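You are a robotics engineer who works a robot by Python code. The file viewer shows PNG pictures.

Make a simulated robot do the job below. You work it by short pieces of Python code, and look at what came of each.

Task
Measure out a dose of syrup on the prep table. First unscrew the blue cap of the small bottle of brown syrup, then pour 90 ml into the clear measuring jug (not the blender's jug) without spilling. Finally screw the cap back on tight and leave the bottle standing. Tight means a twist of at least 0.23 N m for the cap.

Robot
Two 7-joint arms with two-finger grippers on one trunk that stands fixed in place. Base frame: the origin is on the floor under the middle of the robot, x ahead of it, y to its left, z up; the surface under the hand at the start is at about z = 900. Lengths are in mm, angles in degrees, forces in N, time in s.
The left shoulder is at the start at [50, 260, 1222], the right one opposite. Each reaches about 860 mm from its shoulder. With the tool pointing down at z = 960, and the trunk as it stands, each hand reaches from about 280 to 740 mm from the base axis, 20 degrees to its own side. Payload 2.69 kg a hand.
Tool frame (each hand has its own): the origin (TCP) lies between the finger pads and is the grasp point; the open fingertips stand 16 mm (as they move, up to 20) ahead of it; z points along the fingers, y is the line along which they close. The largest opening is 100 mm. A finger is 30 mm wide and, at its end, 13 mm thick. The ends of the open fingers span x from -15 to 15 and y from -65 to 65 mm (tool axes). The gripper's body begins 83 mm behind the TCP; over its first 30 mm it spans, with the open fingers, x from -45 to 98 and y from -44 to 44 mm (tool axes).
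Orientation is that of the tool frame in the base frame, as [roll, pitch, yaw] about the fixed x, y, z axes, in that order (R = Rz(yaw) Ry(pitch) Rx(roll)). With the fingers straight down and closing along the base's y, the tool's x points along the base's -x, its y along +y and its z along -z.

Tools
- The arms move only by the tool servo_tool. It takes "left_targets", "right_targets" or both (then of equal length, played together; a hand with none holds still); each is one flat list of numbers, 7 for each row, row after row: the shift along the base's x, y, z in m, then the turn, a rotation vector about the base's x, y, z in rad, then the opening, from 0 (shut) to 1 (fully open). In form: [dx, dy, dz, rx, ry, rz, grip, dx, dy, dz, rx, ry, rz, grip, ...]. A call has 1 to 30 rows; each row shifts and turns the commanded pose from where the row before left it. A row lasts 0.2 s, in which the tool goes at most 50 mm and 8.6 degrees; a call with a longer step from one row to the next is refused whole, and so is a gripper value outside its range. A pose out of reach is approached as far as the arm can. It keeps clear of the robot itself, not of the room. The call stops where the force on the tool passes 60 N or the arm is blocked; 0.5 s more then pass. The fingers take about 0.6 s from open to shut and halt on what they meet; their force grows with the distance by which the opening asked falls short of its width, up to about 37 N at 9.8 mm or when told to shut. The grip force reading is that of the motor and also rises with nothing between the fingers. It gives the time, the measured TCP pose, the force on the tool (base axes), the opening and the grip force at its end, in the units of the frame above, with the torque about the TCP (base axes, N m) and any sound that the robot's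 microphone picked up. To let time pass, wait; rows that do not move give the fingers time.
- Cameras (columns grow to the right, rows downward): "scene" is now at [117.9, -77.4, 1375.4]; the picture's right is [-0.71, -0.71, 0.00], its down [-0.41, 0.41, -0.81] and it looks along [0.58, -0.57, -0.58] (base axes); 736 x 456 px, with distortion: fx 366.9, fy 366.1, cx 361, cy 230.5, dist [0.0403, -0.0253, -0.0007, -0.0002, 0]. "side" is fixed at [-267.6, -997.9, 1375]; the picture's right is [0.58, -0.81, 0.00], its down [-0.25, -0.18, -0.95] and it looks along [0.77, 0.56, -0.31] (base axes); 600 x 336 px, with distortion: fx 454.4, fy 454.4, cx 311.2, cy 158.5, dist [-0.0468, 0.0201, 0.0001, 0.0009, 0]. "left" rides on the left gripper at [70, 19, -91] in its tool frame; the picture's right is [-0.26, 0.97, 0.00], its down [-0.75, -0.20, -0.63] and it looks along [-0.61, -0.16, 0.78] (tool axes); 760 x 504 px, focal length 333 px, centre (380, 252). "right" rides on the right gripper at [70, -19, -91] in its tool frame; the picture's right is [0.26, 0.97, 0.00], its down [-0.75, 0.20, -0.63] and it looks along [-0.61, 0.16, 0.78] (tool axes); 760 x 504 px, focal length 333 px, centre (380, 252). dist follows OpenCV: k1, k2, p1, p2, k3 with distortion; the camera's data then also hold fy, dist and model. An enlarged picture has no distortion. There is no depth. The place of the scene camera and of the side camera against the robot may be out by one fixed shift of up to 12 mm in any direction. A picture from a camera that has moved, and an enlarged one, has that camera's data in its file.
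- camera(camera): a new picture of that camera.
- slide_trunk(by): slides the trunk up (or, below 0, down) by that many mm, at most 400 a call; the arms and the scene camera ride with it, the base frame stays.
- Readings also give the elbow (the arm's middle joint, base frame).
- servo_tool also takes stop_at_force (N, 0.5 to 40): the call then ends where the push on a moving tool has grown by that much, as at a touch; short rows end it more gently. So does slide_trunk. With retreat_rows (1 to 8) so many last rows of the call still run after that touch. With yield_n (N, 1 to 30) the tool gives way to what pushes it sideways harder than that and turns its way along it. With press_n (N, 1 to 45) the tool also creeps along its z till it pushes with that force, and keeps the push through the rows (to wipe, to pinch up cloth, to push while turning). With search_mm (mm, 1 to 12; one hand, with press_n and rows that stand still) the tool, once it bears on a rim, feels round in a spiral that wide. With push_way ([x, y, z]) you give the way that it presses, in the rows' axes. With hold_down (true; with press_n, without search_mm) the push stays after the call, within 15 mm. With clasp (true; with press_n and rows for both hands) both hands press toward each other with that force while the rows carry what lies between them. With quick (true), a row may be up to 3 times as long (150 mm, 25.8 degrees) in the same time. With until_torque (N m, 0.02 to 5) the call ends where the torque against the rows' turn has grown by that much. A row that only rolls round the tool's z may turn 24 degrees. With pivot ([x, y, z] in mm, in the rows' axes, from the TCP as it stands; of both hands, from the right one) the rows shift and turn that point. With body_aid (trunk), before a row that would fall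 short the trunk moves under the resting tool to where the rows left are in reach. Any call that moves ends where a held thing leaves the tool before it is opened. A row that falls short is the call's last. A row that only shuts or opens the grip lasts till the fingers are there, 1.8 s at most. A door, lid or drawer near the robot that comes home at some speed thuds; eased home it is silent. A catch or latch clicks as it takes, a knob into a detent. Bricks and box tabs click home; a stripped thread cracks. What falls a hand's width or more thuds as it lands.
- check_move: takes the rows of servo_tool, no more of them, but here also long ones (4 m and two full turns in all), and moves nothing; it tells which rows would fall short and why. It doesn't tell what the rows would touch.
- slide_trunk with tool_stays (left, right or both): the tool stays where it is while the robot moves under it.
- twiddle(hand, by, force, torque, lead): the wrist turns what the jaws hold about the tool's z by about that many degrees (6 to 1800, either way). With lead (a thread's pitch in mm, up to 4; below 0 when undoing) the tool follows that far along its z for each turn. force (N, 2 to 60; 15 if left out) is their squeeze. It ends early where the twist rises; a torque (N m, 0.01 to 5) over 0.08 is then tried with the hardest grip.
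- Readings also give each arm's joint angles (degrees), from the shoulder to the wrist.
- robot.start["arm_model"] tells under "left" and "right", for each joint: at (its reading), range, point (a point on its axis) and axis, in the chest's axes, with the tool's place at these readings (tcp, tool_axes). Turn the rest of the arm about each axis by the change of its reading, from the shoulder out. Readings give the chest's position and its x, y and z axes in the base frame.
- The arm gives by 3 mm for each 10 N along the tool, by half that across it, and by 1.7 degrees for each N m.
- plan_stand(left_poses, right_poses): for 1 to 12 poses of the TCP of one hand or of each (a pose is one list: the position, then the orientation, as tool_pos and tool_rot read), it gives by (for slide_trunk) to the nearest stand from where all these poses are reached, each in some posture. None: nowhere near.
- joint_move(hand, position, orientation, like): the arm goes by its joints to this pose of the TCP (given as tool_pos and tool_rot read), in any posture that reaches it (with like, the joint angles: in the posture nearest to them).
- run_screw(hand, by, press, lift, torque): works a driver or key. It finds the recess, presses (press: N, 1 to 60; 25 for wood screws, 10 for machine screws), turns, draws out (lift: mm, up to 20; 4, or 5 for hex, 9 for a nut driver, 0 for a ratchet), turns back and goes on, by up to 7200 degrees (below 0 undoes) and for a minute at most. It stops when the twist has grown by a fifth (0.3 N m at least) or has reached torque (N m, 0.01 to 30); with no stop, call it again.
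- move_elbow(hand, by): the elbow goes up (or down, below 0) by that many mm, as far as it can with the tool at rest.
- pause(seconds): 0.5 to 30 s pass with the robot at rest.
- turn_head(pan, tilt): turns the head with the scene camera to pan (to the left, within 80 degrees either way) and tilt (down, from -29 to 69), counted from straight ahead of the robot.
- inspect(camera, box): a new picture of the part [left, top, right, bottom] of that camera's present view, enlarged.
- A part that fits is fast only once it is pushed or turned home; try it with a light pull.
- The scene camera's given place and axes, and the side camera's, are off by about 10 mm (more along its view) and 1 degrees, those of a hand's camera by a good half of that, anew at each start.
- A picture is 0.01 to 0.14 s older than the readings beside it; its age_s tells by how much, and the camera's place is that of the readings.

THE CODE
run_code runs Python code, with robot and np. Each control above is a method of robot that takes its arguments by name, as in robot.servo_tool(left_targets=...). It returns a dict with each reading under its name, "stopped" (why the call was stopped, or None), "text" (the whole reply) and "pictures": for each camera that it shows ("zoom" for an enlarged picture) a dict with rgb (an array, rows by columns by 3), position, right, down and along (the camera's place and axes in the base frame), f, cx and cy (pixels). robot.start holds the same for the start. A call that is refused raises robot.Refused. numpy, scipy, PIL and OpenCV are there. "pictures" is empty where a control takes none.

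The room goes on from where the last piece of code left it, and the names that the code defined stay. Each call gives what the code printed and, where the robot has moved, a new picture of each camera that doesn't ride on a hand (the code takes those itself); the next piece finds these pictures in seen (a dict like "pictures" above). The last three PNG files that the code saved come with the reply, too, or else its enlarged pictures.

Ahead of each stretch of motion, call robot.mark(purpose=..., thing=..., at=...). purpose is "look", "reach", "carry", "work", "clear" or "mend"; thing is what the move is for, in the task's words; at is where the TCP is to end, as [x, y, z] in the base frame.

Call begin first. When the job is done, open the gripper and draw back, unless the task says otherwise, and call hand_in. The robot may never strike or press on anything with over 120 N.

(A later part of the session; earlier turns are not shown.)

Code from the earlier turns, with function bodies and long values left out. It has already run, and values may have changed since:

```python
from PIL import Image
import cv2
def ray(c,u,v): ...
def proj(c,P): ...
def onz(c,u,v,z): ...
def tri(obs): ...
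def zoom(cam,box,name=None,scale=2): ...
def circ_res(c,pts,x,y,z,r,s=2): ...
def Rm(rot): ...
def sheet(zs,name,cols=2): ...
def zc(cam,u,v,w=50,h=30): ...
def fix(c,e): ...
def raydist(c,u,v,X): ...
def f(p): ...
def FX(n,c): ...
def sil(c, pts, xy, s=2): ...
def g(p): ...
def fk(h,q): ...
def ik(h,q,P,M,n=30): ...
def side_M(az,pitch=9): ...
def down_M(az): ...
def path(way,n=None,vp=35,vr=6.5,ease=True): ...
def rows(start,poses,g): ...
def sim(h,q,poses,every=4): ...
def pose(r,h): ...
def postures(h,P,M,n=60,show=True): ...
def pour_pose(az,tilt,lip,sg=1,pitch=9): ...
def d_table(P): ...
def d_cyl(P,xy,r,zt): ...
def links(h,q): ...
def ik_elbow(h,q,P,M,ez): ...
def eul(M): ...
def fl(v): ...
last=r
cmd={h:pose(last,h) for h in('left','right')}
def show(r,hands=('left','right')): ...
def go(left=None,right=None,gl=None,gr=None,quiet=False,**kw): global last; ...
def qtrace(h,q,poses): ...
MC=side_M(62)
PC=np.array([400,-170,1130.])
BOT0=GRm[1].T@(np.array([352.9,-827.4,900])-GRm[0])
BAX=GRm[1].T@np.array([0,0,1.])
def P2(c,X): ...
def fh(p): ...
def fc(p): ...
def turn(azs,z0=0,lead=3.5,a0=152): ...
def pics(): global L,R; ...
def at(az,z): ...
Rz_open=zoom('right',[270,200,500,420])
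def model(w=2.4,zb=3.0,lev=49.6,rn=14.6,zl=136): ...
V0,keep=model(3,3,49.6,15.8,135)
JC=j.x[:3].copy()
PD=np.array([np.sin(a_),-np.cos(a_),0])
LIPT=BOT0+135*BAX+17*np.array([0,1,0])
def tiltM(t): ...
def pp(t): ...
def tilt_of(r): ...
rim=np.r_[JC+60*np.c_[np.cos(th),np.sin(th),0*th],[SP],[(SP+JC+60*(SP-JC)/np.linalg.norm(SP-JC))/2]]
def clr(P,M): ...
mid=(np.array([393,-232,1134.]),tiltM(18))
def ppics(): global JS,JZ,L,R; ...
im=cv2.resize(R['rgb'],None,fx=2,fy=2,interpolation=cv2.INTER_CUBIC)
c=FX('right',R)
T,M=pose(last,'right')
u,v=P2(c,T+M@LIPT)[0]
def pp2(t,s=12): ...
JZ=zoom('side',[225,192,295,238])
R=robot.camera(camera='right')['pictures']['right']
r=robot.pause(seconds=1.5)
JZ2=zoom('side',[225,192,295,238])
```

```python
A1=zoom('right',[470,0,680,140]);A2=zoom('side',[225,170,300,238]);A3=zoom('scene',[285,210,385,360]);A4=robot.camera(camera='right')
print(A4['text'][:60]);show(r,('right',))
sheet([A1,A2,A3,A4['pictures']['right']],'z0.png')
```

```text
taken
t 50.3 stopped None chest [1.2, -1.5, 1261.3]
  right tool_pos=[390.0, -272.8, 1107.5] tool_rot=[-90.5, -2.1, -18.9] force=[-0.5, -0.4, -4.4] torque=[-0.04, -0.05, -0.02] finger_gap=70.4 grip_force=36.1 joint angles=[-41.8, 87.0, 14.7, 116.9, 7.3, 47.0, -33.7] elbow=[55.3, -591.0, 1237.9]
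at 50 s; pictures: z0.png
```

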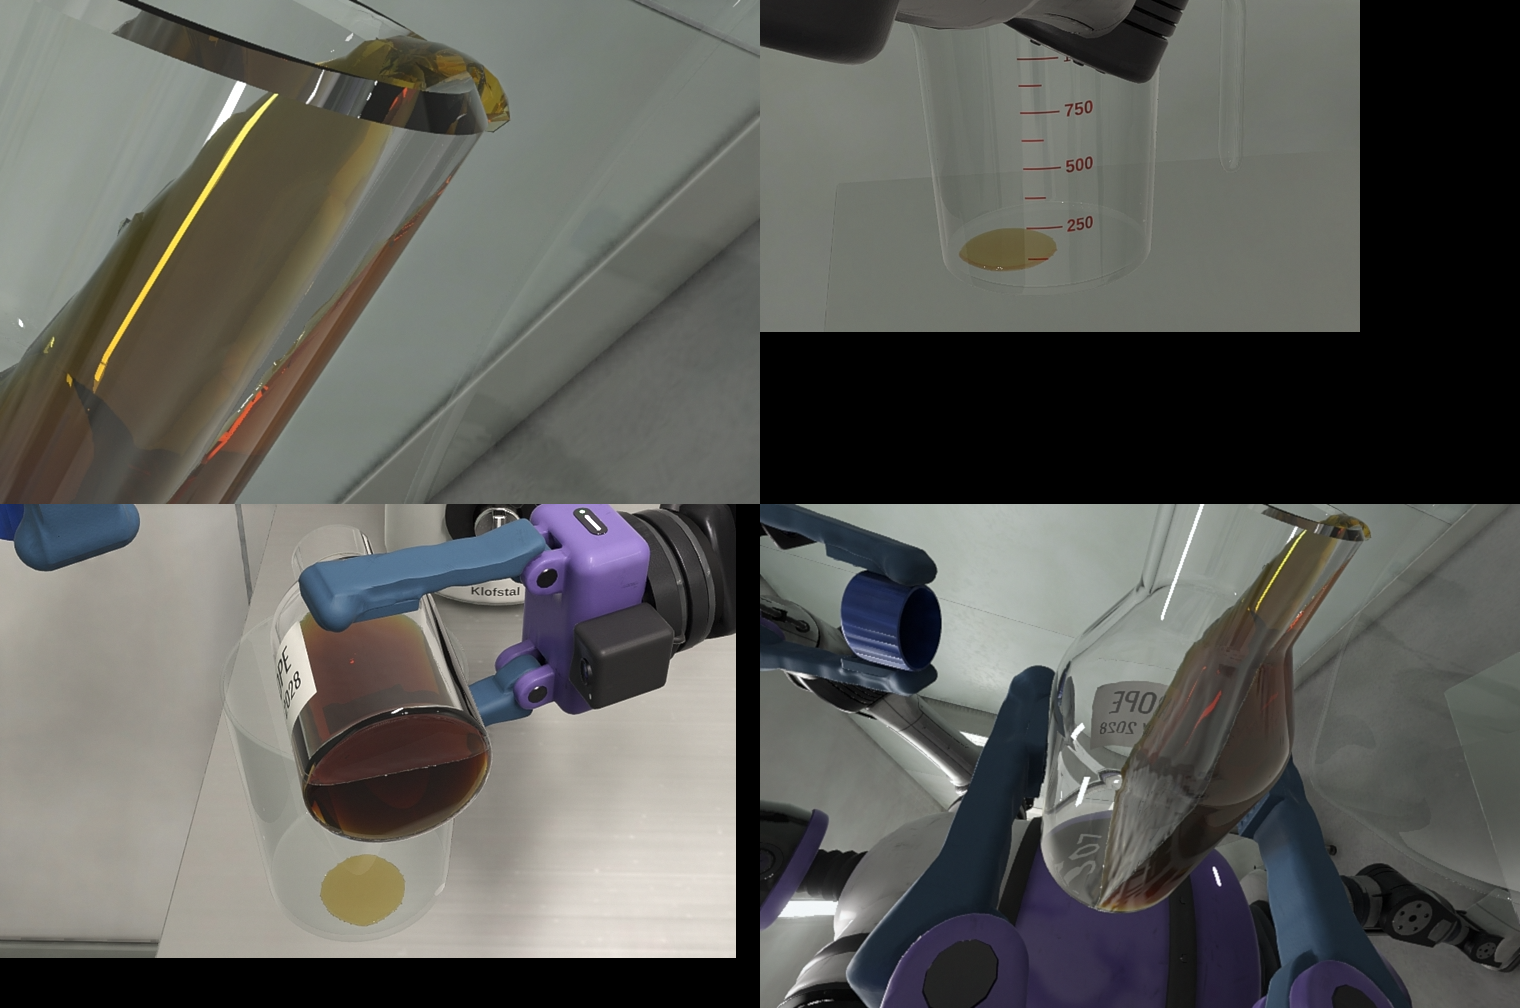

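```python
def snap(): 
    return (zoom('side',[225,192,295,238])['rgb'],robot.camera(camera='right')['pictures']['right']['rgb'])
def strip(fr,name='z0.png'):
    ims=[np.concatenate([a[:,90:490],b[:332,380:760]],1) for a,b in fr]
    if len(ims)%2: ims.append(ims[-1]*0)
    Image.fromarray(np.concatenate([np.concatenate(ims[i:i+2],1) for i in range(0,len(ims),2)],0)).save(name,compress_level=0)
fr=[]
r=go(right=[pp2(t) for t in(88.6,89.4,90.2,91)],gr=0,quiet=True);print('tilt',tilt_of(r),r['time_s']);fr.append(snap())
for i in range(3):
    r=robot.pause(seconds=1);print(r['time_s'],r['right_force']);fr.append(snap())
strip(fr)
```

```text
tilt 91.24003112285872 51.4
52.5 [0.1, -1.2, -3.8]
53.5 [-0.1, 1.0, -4.2]
54.6 [-0.1, 0.1, -3.8]
at 55 s; pictures: scene, side, z0.png
```

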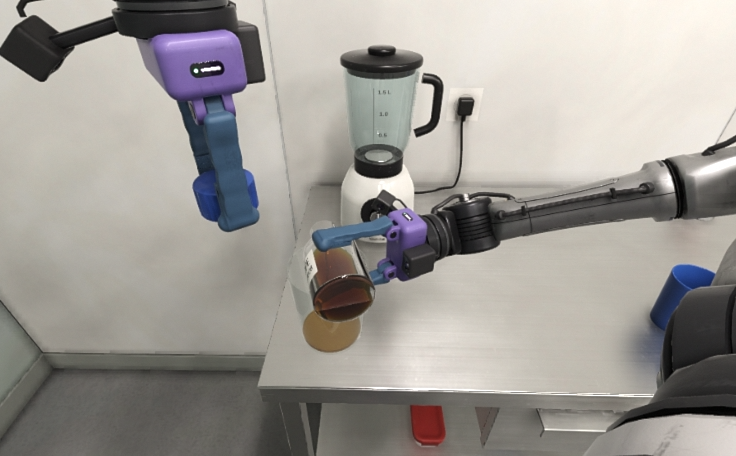

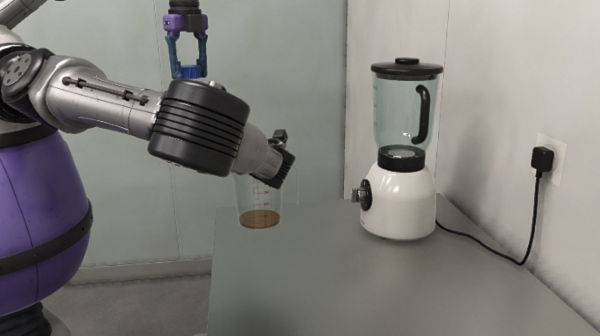

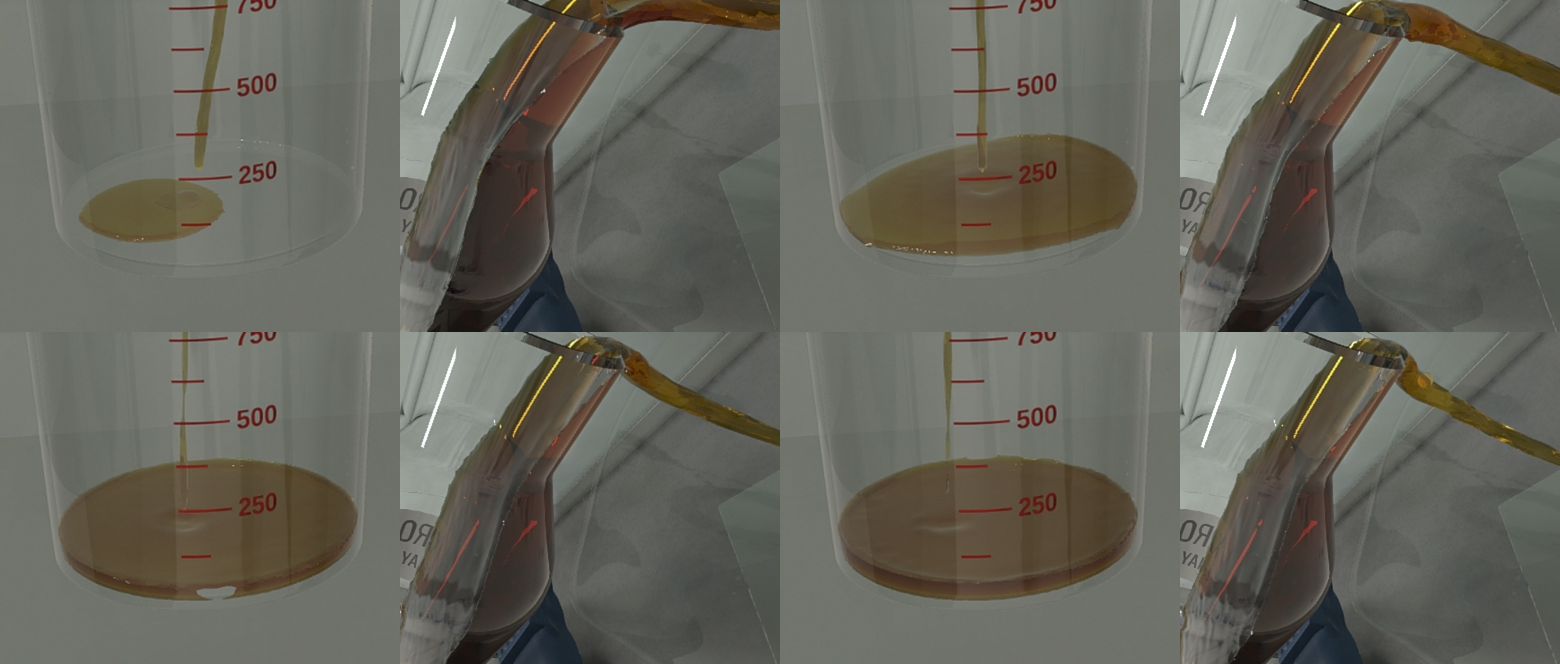

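```python
JZ=zoom('side',[225,192,295,238]);R=robot.camera(camera='right')['pictures']['right'];JS=zoom('scene',[290,300,375,360])
def enh(z,box,s=4,name='z1.png'):
    a=z['rgb'][box[1]:box[3],box[0]:box[2]].astype(np.float32);lo,hi=np.percentile(a,.5),np.percentile(a,99.8)
    a=np.clip((a-lo)/(hi-lo)*255,0,255).astype(np.uint8)
    Image.fromarray(cv2.resize(a,None,fx=s,fy=s,interpolation=cv2.INTER_CUBIC)).save(name,compress_level=0)
enh(JZ,(120,80,480,300));Image.fromarray(np.concatenate([R['rgb'][:454],JS['rgb']],1)).save('z0.png',compress_level=0)
```

```text
at 56 s; pictures: z1.png, z0.png
```

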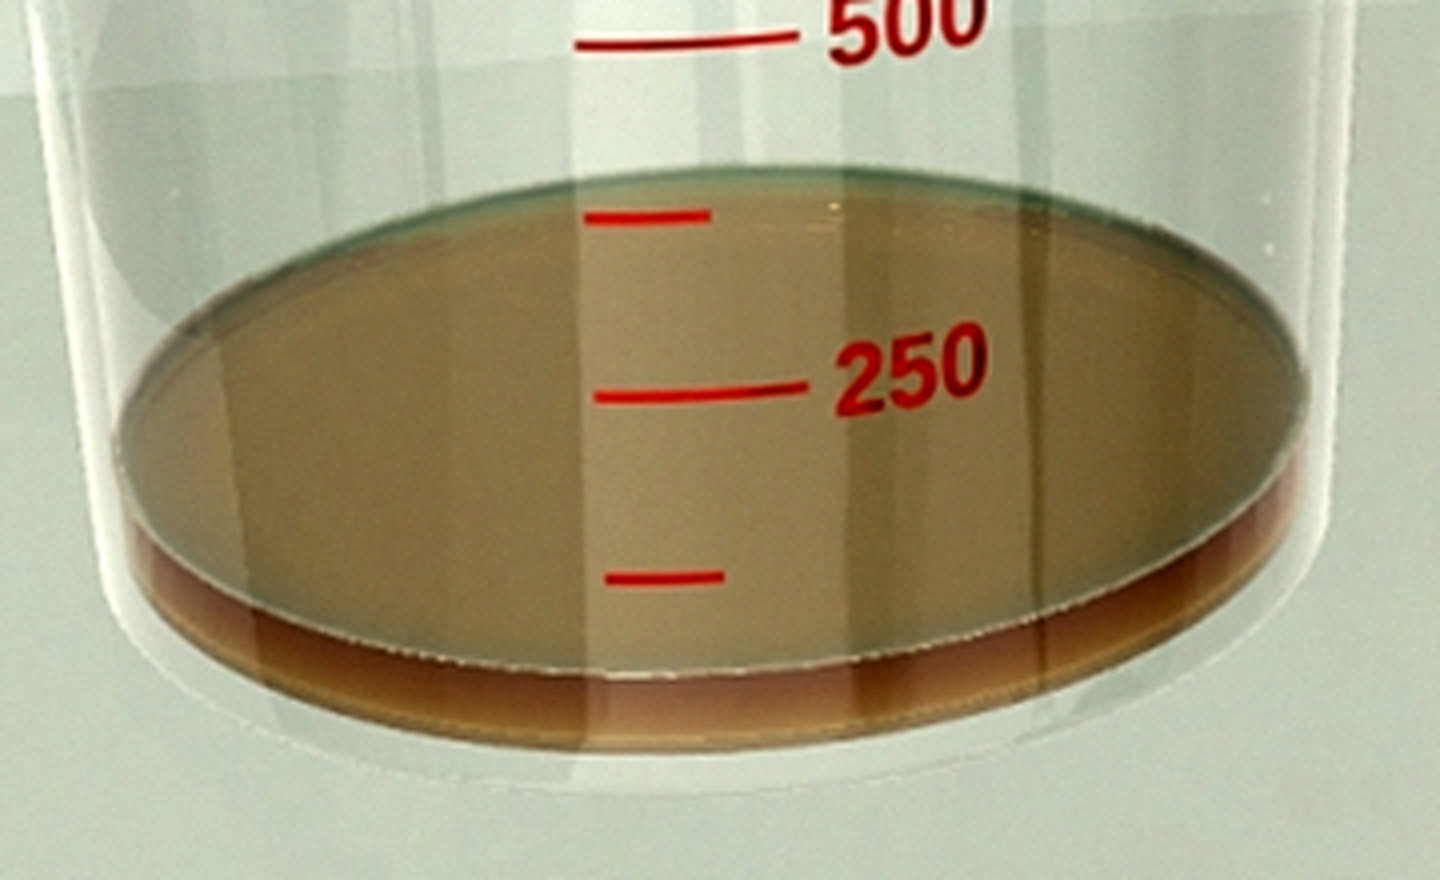

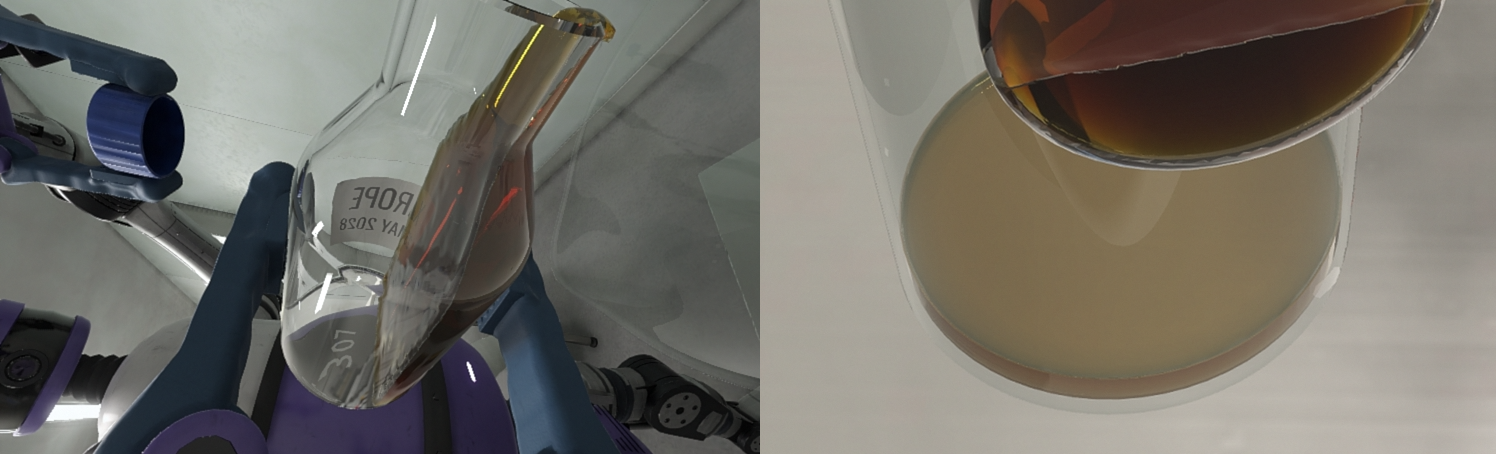

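```python
zz=np.arange(3,135,.25)+.125;w=3
rr_=np.interp(zz,[0,82,88,92.5,97,109.5,115,140],[35-w,35-w,34.2-w,32.8-w,30.6-w,22.5-w,15.8,15.8])
def keep2(t,head):
    t=np.radians(t);zl=135 if t<np.pi/2 else 115
    x0=np.clip((15.8-head-(zl-zz)/np.tan(t))/rr_,-1,1)
    return (rr_**2*(np.arccos(x0)-x0*np.sqrt(1-x0**2))).sum()*.25/1000
for head in(0,3,4,5,6,7): print(head,[(t,round(V0-keep2(t,head))) for t in(83.9,91.2,94,95,96,97,98,99)])
def far_edge(a):
    a=a.astype(np.float32);d=(a[90:170,305:365,0]+a[90:170,305:365,1])/2-a[90:170,305:365,2];d=d.mean(1)
    lo=d[:8].mean();hi=d[-12:].mean();th_=lo+.4*(hi-lo);i=np.argmax(d>th_);return 90+i-1+(th_-d[i-1])/(d[i]-d[i-1])
def near_edge(a):
    gch=a[228:275,296:326,1].astype(np.float32).mean(1);d=gch[:-2]-gch[2:];i=np.argmax(d);return 228+i+1
for a in [x[0] for x in fr[1:]]+[JZ['rgb']]: print(far_edge(a),near_edge(a))
enh({'rgb':fr[3][0]},(120,80,480,300),name='z0.png')
jz=FX('side',JZ)
for z in(902,905,909,912,914.3,919):
    rad=47.9+(z-902)*.068;print(z,proj(jz,[np.r_[JC[:2]+s*rad*np.array([.72,.69]),z] for s in(-1,1)])[:,1])
```

```text
0 [(83.9, 35), (91.2, 95), (94, 111), (95, 116), (96, 121), (97, 125), (98, 129), (99, 132)]
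3 [(83.9, 15), (91.2, 77), (94, 94), (95, 99), (96, 105), (97, 110), (98, 115), (99, 119)]
4 [(83.9, 8), (91.2, 71), (94, 88), (95, 93), (96, 99), (97, 104), (98, 109), (99, 114)]
5 [(83.9, 1), (91.2, 64), (94, 81), (95, 87), (96, 93), (97, 98), (98, 104), (99, 108)]
6 [(83.9, -6), (91.2, 58), (94, 75), (95, 81), (96, 87), (97, 92), (98, 98), (99, 103)]
7 [(83.9, -14), (91.2, 51), (94, 68), (95, 75), (96, 80), (97, 86), (98, 92), (99, 97)]
90.09292912483215 239
90.07622349262238 264
90.11890435218811 248
90.46425604820251 248
902 [268.29 142.92]
905 [259.97 134.66]
909 [248.85 123.63]
912 [240.49 115.34]
914.3 [234.07 108.98]
919 [220.91  95.96]
at 56 s; pictures: z0.png
```

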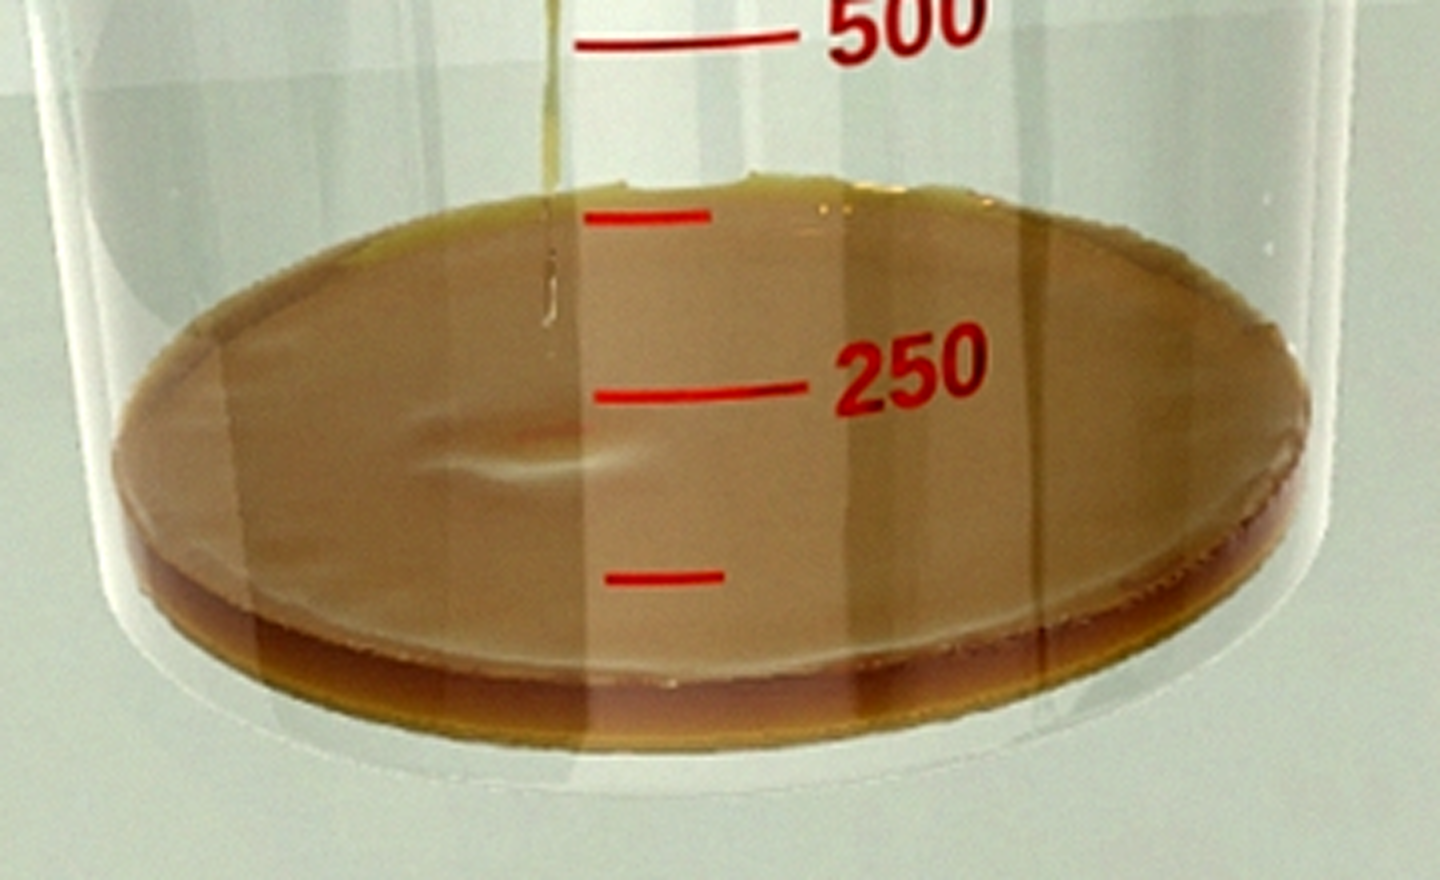

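```python
def far_edge(a):
    a=a.astype(np.float32);d=a[97:160,308:324,2].mean(1)
    hi=d[:4].mean();lo=d[-20:].mean();th_=hi-.4*(hi-lo);i=np.argmax(d<th_);return 97+i-1+(d[i-1]-th_)/(d[i-1]-d[i])
f0=far_edge(JZ['rgb'])
def vol(a): return 52+(f0-far_edge(a))/2.75*7.4
def stream(b):
    x=b[20:160,700:755].astype(int);return int(((x[...,0]-x[...,2])>30).sum())
for a,b_ in fr[1:]+[(JZ['rgb'],R['rgb'])]: print(far_edge(a),vol(a),stream(b_))
def pp2(t,s=12):
    P,M=pp(t);P=P+s*PD;P[2]=max(P[2],1108);return P,M
for t in(92,95,97,99):print(t,clr(*pp2(t,8)),pp2(t,8)[0]+pp2(t,8)[1]@LIPT)
print(robot.check_move(right_targets=rows(cmd['right'],[pp2(t) for t in(93,95,97,99,92,84,76,68,60)],0))['text'])
```

```text
136.61212372779846 8.974699700962411 1464
126.12084531039 37.205776169625196 1037
123.15585358440876 45.184299359538336 865
120.62299185991287 52.0 0
92 (np.float64(10.692303427853401), np.float64(1055.050573456991)) [ 451.09 -309.26 1087.83]
95 (np.float64(9.947082377242271), np.float64(1053.747731266)) [ 451.09 -309.26 1083.99]
97 (np.float64(9.661238724603754), np.float64(1050.3775183251075)) [ 451.09 -309.26 1081.47]
99 (np.float64(9.528257794143547), np.float64(1046.6345734601177)) [ 451.09 -309.26 1078.98]
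every row is in reach
at 56 s; pictures: scene, side
```

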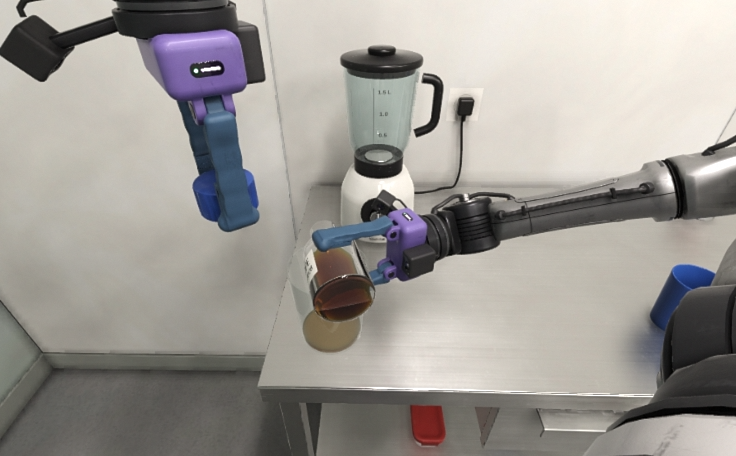

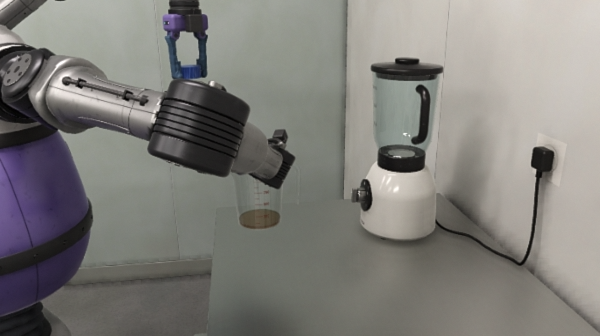

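```python
def edges(a):
    d=cv2.blur(a[99:160,240:380,2].astype(np.float32),(5,1));hi=d[:3].mean(0);lo=d[-18:].mean(0);th_=hi-.4*(hi-lo)
    i=np.maximum(np.argmax(d<th_,0),1);k=np.arange(d.shape[1]);return 99+i-1+(d[i-1,k]-th_)/np.maximum(d[i-1,k]-d[i,k],1e-3)
e0=edges(JZ['rgb']);JZ52=JZ
def vol(a): return 52+float(np.median(e0-edges(a)))/2.75*7.45
print([round(vol(a),1) for a,_ in fr[2:]])
fr=[];log=[];tc=96.1
r=go(right=[pp2(t,s) for t,s in((91.6,11.5),(92.5,11),(93.5,10),(94.5,9),(95.4,8.5),(tc,8))],gr=0,quiet=True)
dry=0
for k in range(30):
    a,b_=snap();fr.append((a,b_));v=vol(a);s_=stream(b_);t_=r['time_s']
    rate=max(0,(v-log[-1][1])/(t_-log[-1][0])) if log else 0
    log.append((t_,round(v,1),s_,round(tilt_of(r),1),round(rate,1)))
    if v+(4 if s_>50 else 0)+.55*rate>=91: break
    dry=dry+1 if s_<50 else 0
    if dry>=2 and tc<99.5 and v<87:
        tc+=.6;dry=1;r=go(right=[pp2(tc,8)]*2,gr=0,quiet=True)
    elif dry>=2: break
    else: r=go(right=[pp2(tc,8)]*2,gr=0,quiet=True)
r=go(right=[pp2(t,s) for t,s in((tc-6,9),(tc-14,11),(tc-22,12),(69,12),(64,12),(61,12),(60,12))]+[pp2(60,12)]*6,gr=0)
fr.append(snap())
for l in log:print(l)
print('now',vol(fr[-1][0]))
strip(fr[-6:])
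```

```text
[36.3, 43.0]
t 64.0 stopped None chest [0.7, 0.0, 1261.4]
  left tool_pos=[396.4, -171.5, 1252.5] tool_rot=[-180.0, 0.2, 79.9] force=[-0.3, -0.3, 0.1] torque=[0.0, -0.01, 0.0] finger_gap=45.7 grip_force=36.2 joint angles=[132.6, -20.4, -109.0, 59.2, -38.3, 85.8, 150.3] elbow=[276.8, 126.4, 1460.4]
  right tool_pos=[390.9, -273.7, 1117.2] tool_rot=[-95.2, -29.8, -17.8] force=[0.1, 0.1, -2.8] torque=[0.0, -0.06, -0.01] finger_gap=70.4 grip_force=35.8 joint angles=[-40.7, 81.1, 20.5, 119.5, -7.6, 43.2, -46.0] elbow=[34.0, -587.9, 1217.0]
   ["right joints allow a turn about the tool's z of: [220.0, -180.0]"]
(57.6, 52.0, 0, np.float64(96.1), 0)
(58.1, 52.0, 0, np.float64(96.1), 0.0)
(58.6, 52.0, 0, np.float64(96.7), 0.0)
(59.2, 45.1, 0, np.float64(97.4), 0)
(59.8, 65.0, 1033, np.float64(97.7), 33.1)
(60.3, 67.0, 1396, np.float64(97.7), 4.1)
(60.8, 75.2, 1233, np.float64(97.7), 16.4)
(61.3, 83.2, 1092, np.float64(97.7), 16.0)
now 90.28907247266986
at 64 s; pictures: scene, side, z0.png
```

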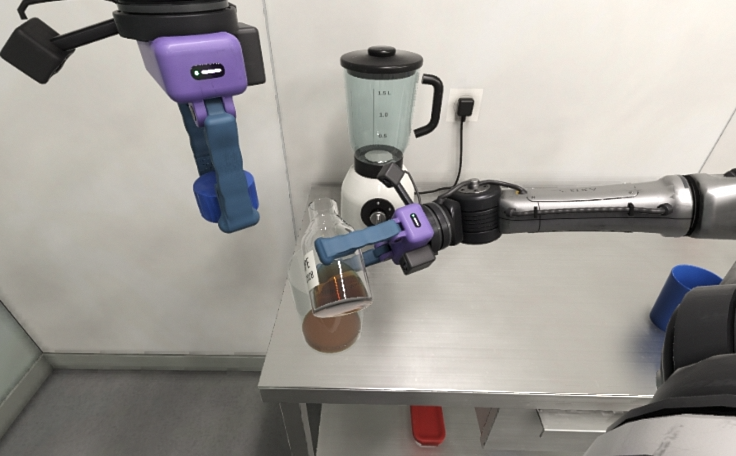

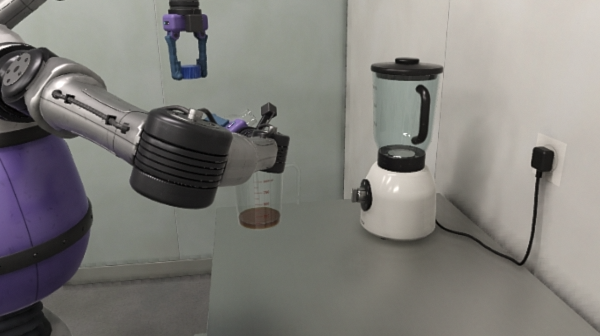

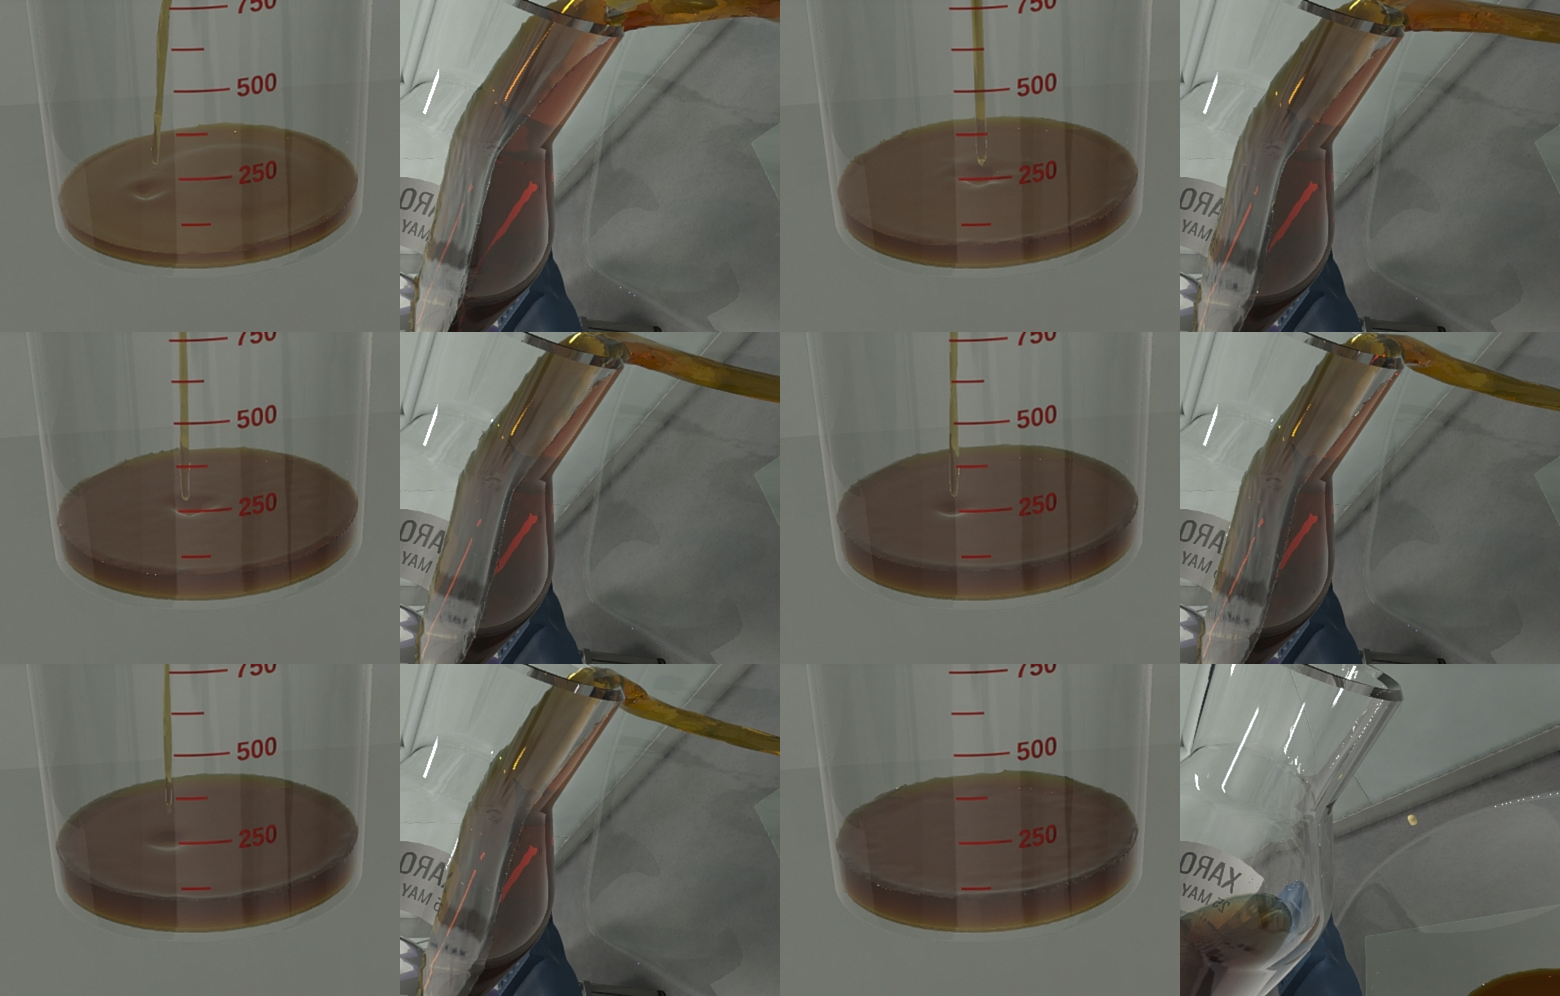

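```python
JZ=zoom('side',[225,192,295,238]);R=robot.camera(camera='right')['pictures']['right'];JS=zoom('scene',[270,190,400,365])
print(vol(JZ['rgb']))
enh(JZ,(120,80,480,300));Image.fromarray(np.concatenate([R['rgb'][:454],JS['rgb']],1)).save('z0.png',compress_level=0)
```

```text
90.32000215751205
at 67 s; pictures: z1.png, z0.png
```

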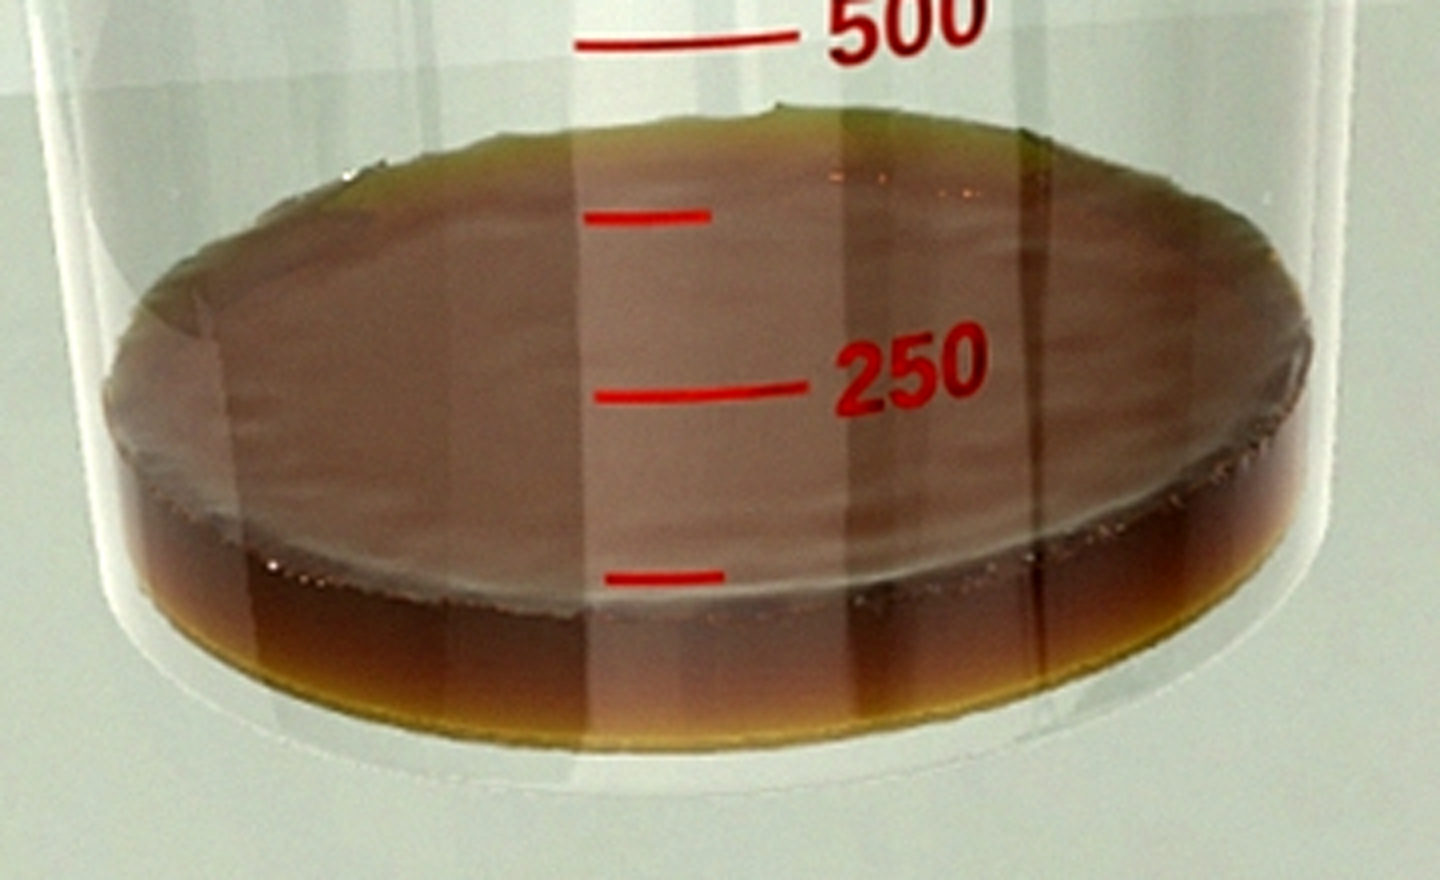

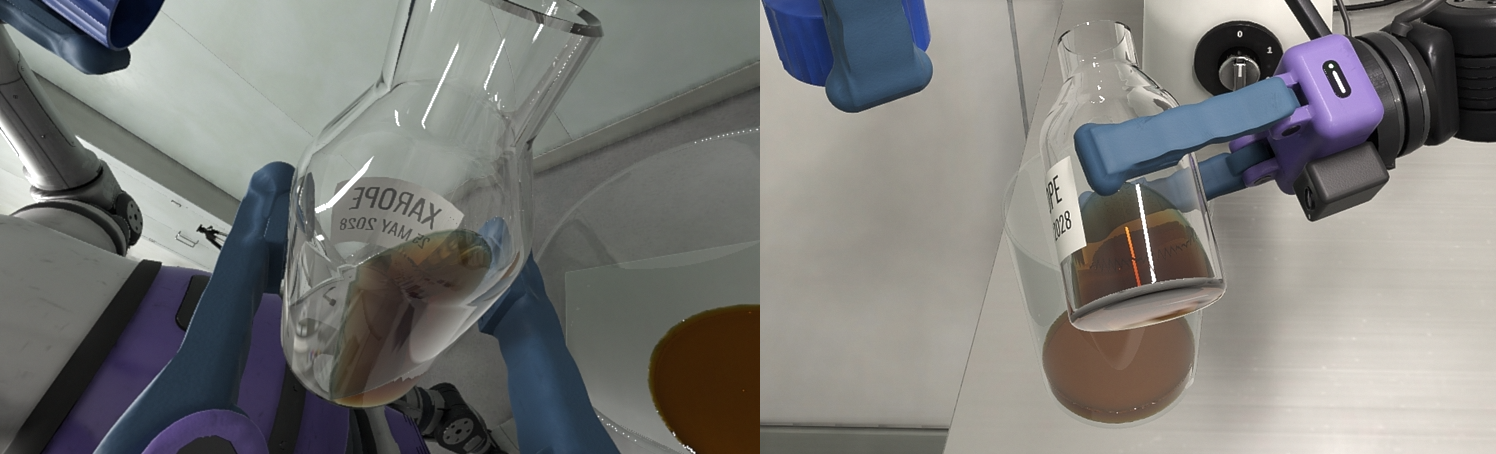

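```python
p4=path([cmd['right'],pp2(45,6),mid,(PC,MC)],n=14)
print(min(clr(P,M)[0] for P,M in p4),max((P+M@(BOT0+135*BAX-[0,19,0]))[2] for P,M in p4))
t=robot.check_move(right_targets=rows(cmd['right'],p4,0))['text'];print(t)
if t.startswith('every'):
    robot.mark(purpose='carry',thing='small bottle of brown syrup',at=fl(PC))
    r=go(right=p4,gr=0);print('tilt',tilt_of(r))
    pics()
    JZ=zoom('side',[225,192,295,238]);print(vol(JZ['rgb']))
    N1b=zoom('scene',[190,195,310,365],'z1.png')
    N2b=zoom('scene',[195,205,280,275],'z2.png')
```

```text
16.346006022464646 1210.6330404218359
every row is in reach
t 73.5 stopped None chest [-0.0, 0.3, 1262.5]
  left tool_pos=[396.3, -171.4, 1252.6] tool_rot=[-180.0, 0.1, 79.9] force=[-0.4, -0.5, -0.5] torque=[0.02, 0.01, -0.02] finger_gap=45.7 grip_force=36.0 joint angles=[132.7, -20.4, -108.9, 59.1, -38.3, 85.9, 150.3] elbow=[276.8, 126.4, 1460.4]
  right tool_pos=[399.5, -168.3, 1131.5] tool_rot=[179.8, -80.7, 62.4] force=[-0.5, -0.7, -3.3] torque=[0.01, 0.02, 0.03] finger_gap=70.4 grip_force=36.4 joint angles=[16.6, 78.6, -34.0, 134.9, -45.0, 12.6, -66.2] elbow=[88.2, -583.2, 1194.8]
   ["right joints allow a turn about the tool's z of: [330.0, -130.0]"]
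tilt 0.5155799951365437
90.34440099000932
at 74 s; pictures: scene, side, z0.png, z1.png, z2.png
```

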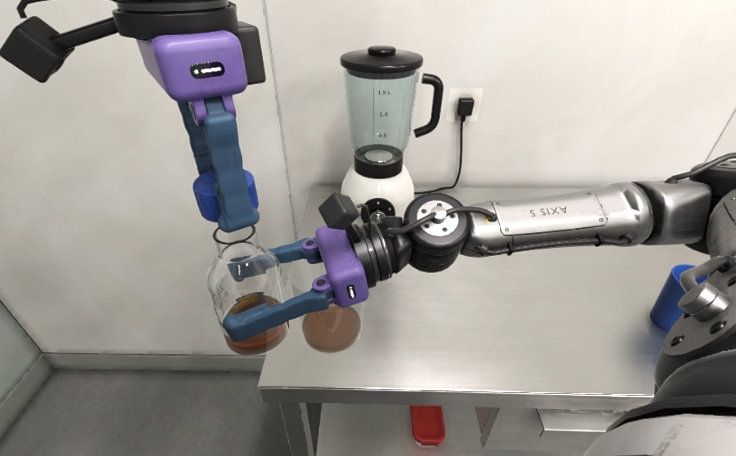

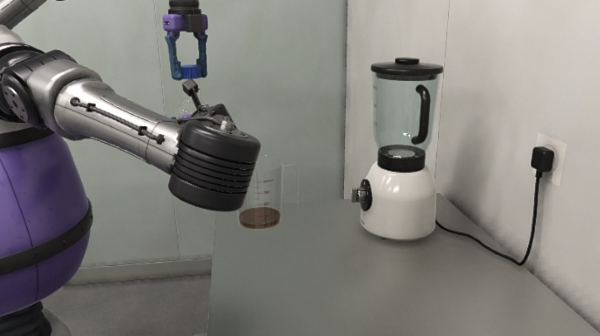

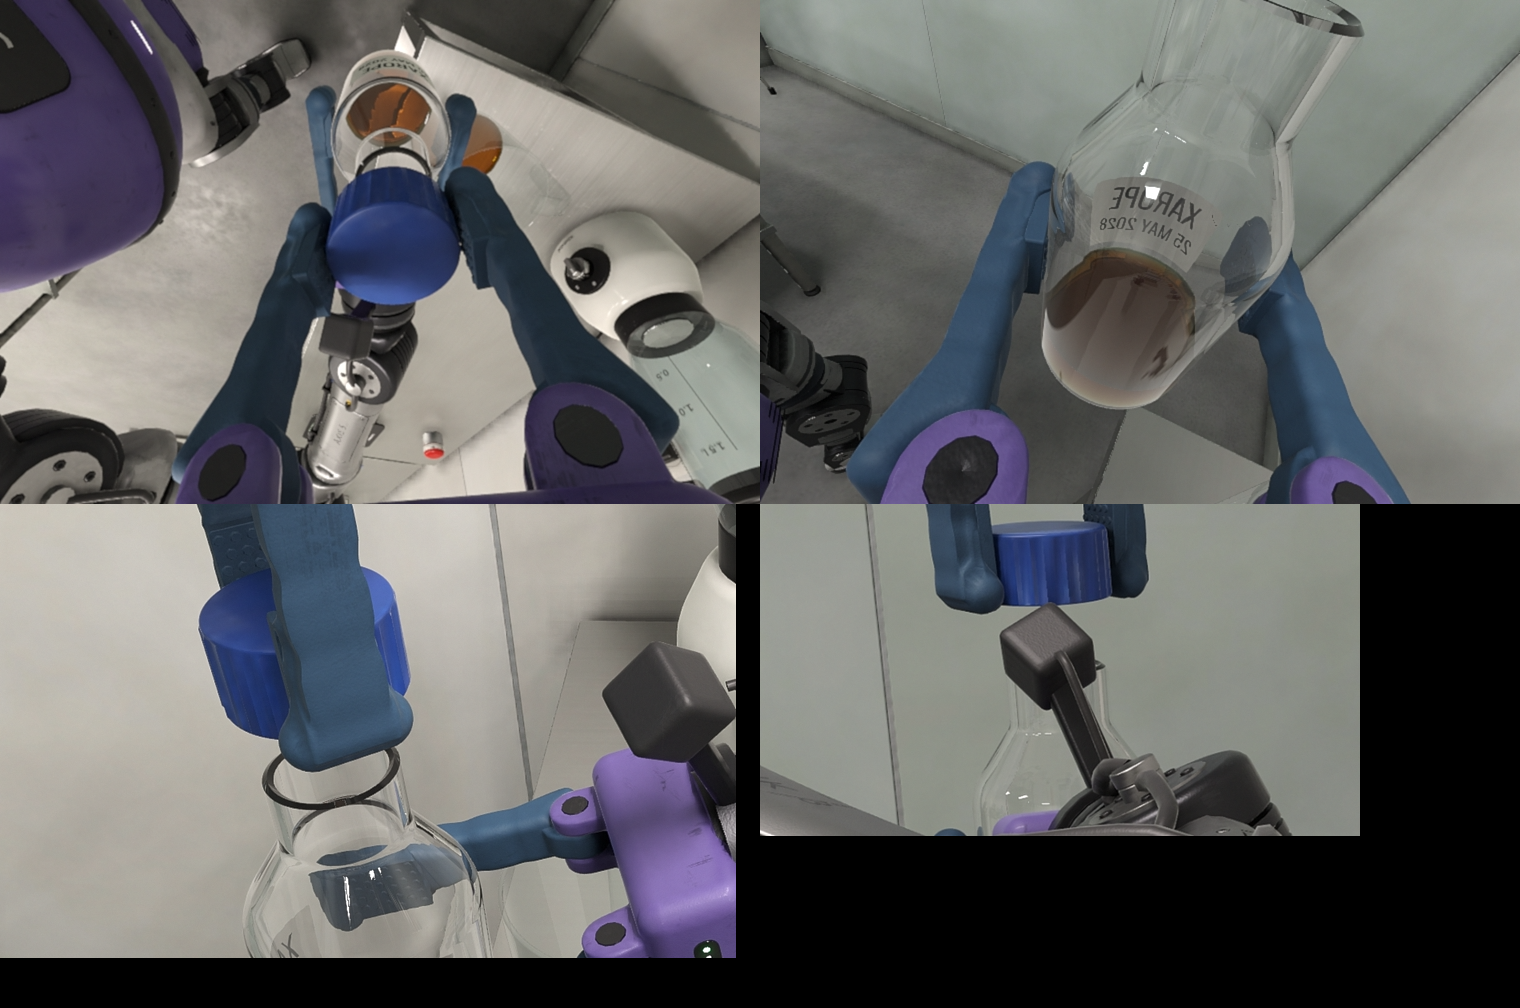

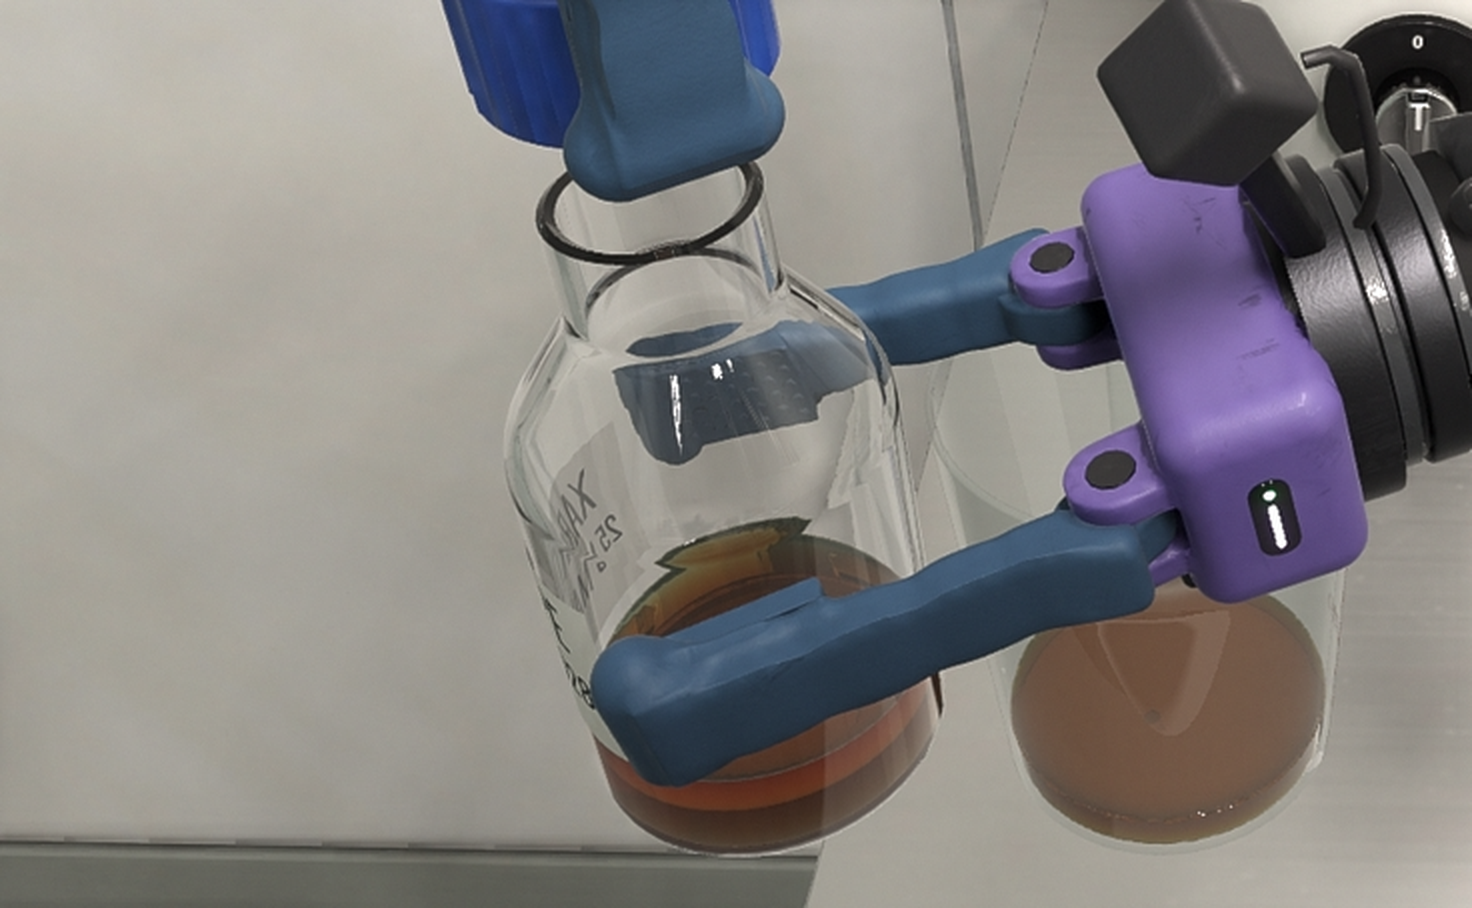

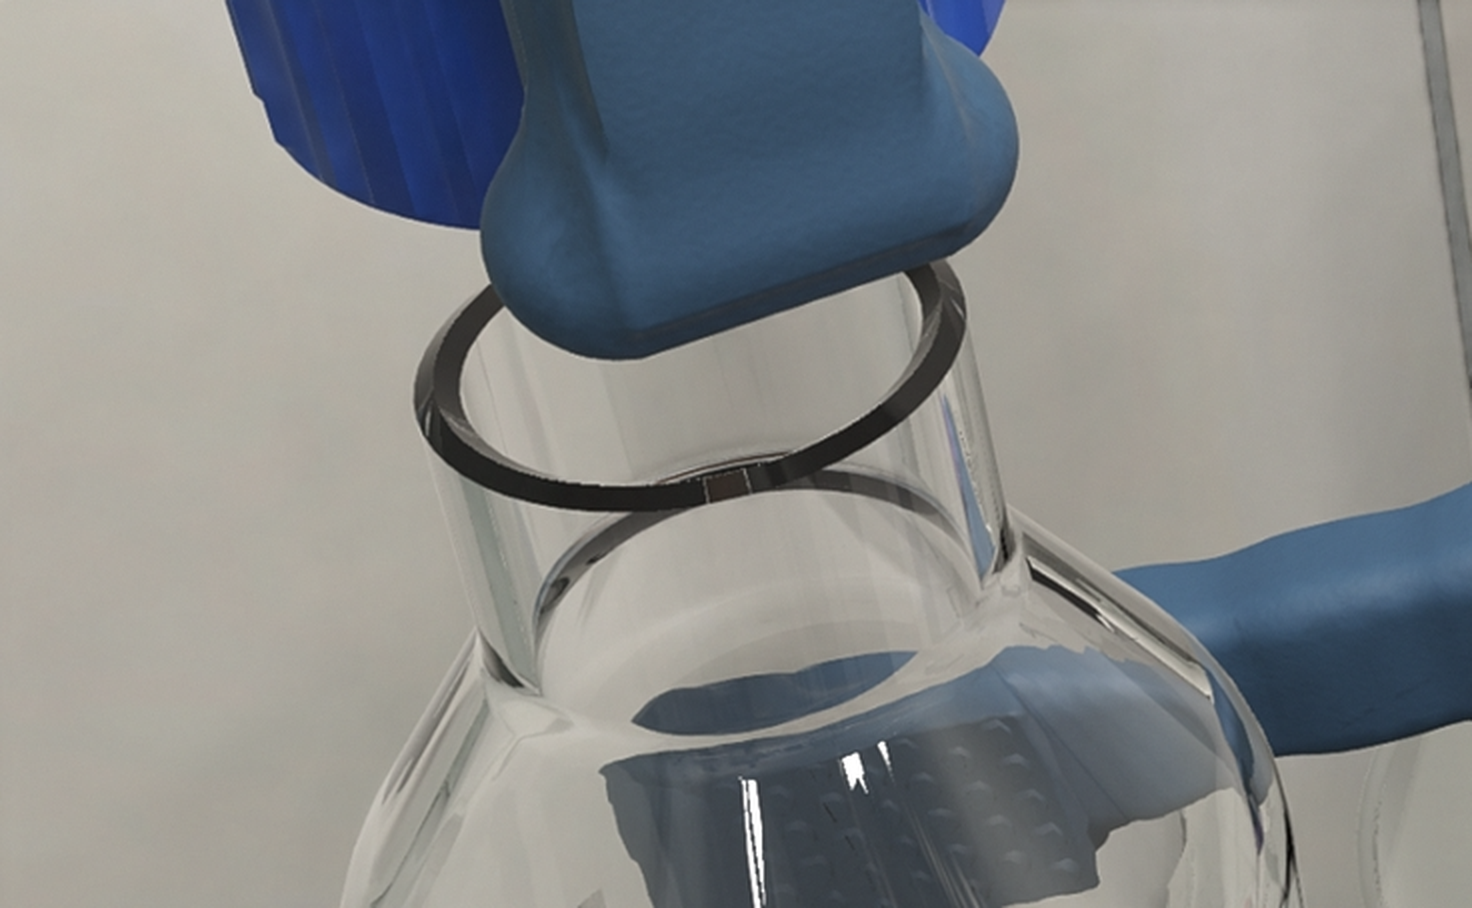

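```python
Rz_now=zoom('right',[270,200,500,420]);N3=zoom('scene',[220,310,300,360],'z1.png')
def hp(a):
    a=a.astype(np.float32);return np.clip(a+3*(cv2.GaussianBlur(a,(0,0),.7)-cv2.GaussianBlur(a,(0,0),4)),0,255).astype(np.uint8)
Image.fromarray(np.concatenate([hp(Rz_open['rgb']),hp(Rz_now['rgb'])],1)).save('z0.png')
JZ=zoom('side',[225,192,295,238]);print(vol(JZ['rgb']));enh(JZ,(120,80,480,300),name='z2.png')
```

```text
90.28621300323442
at 74 s; pictures: z1.png, z0.png, z2.png
```

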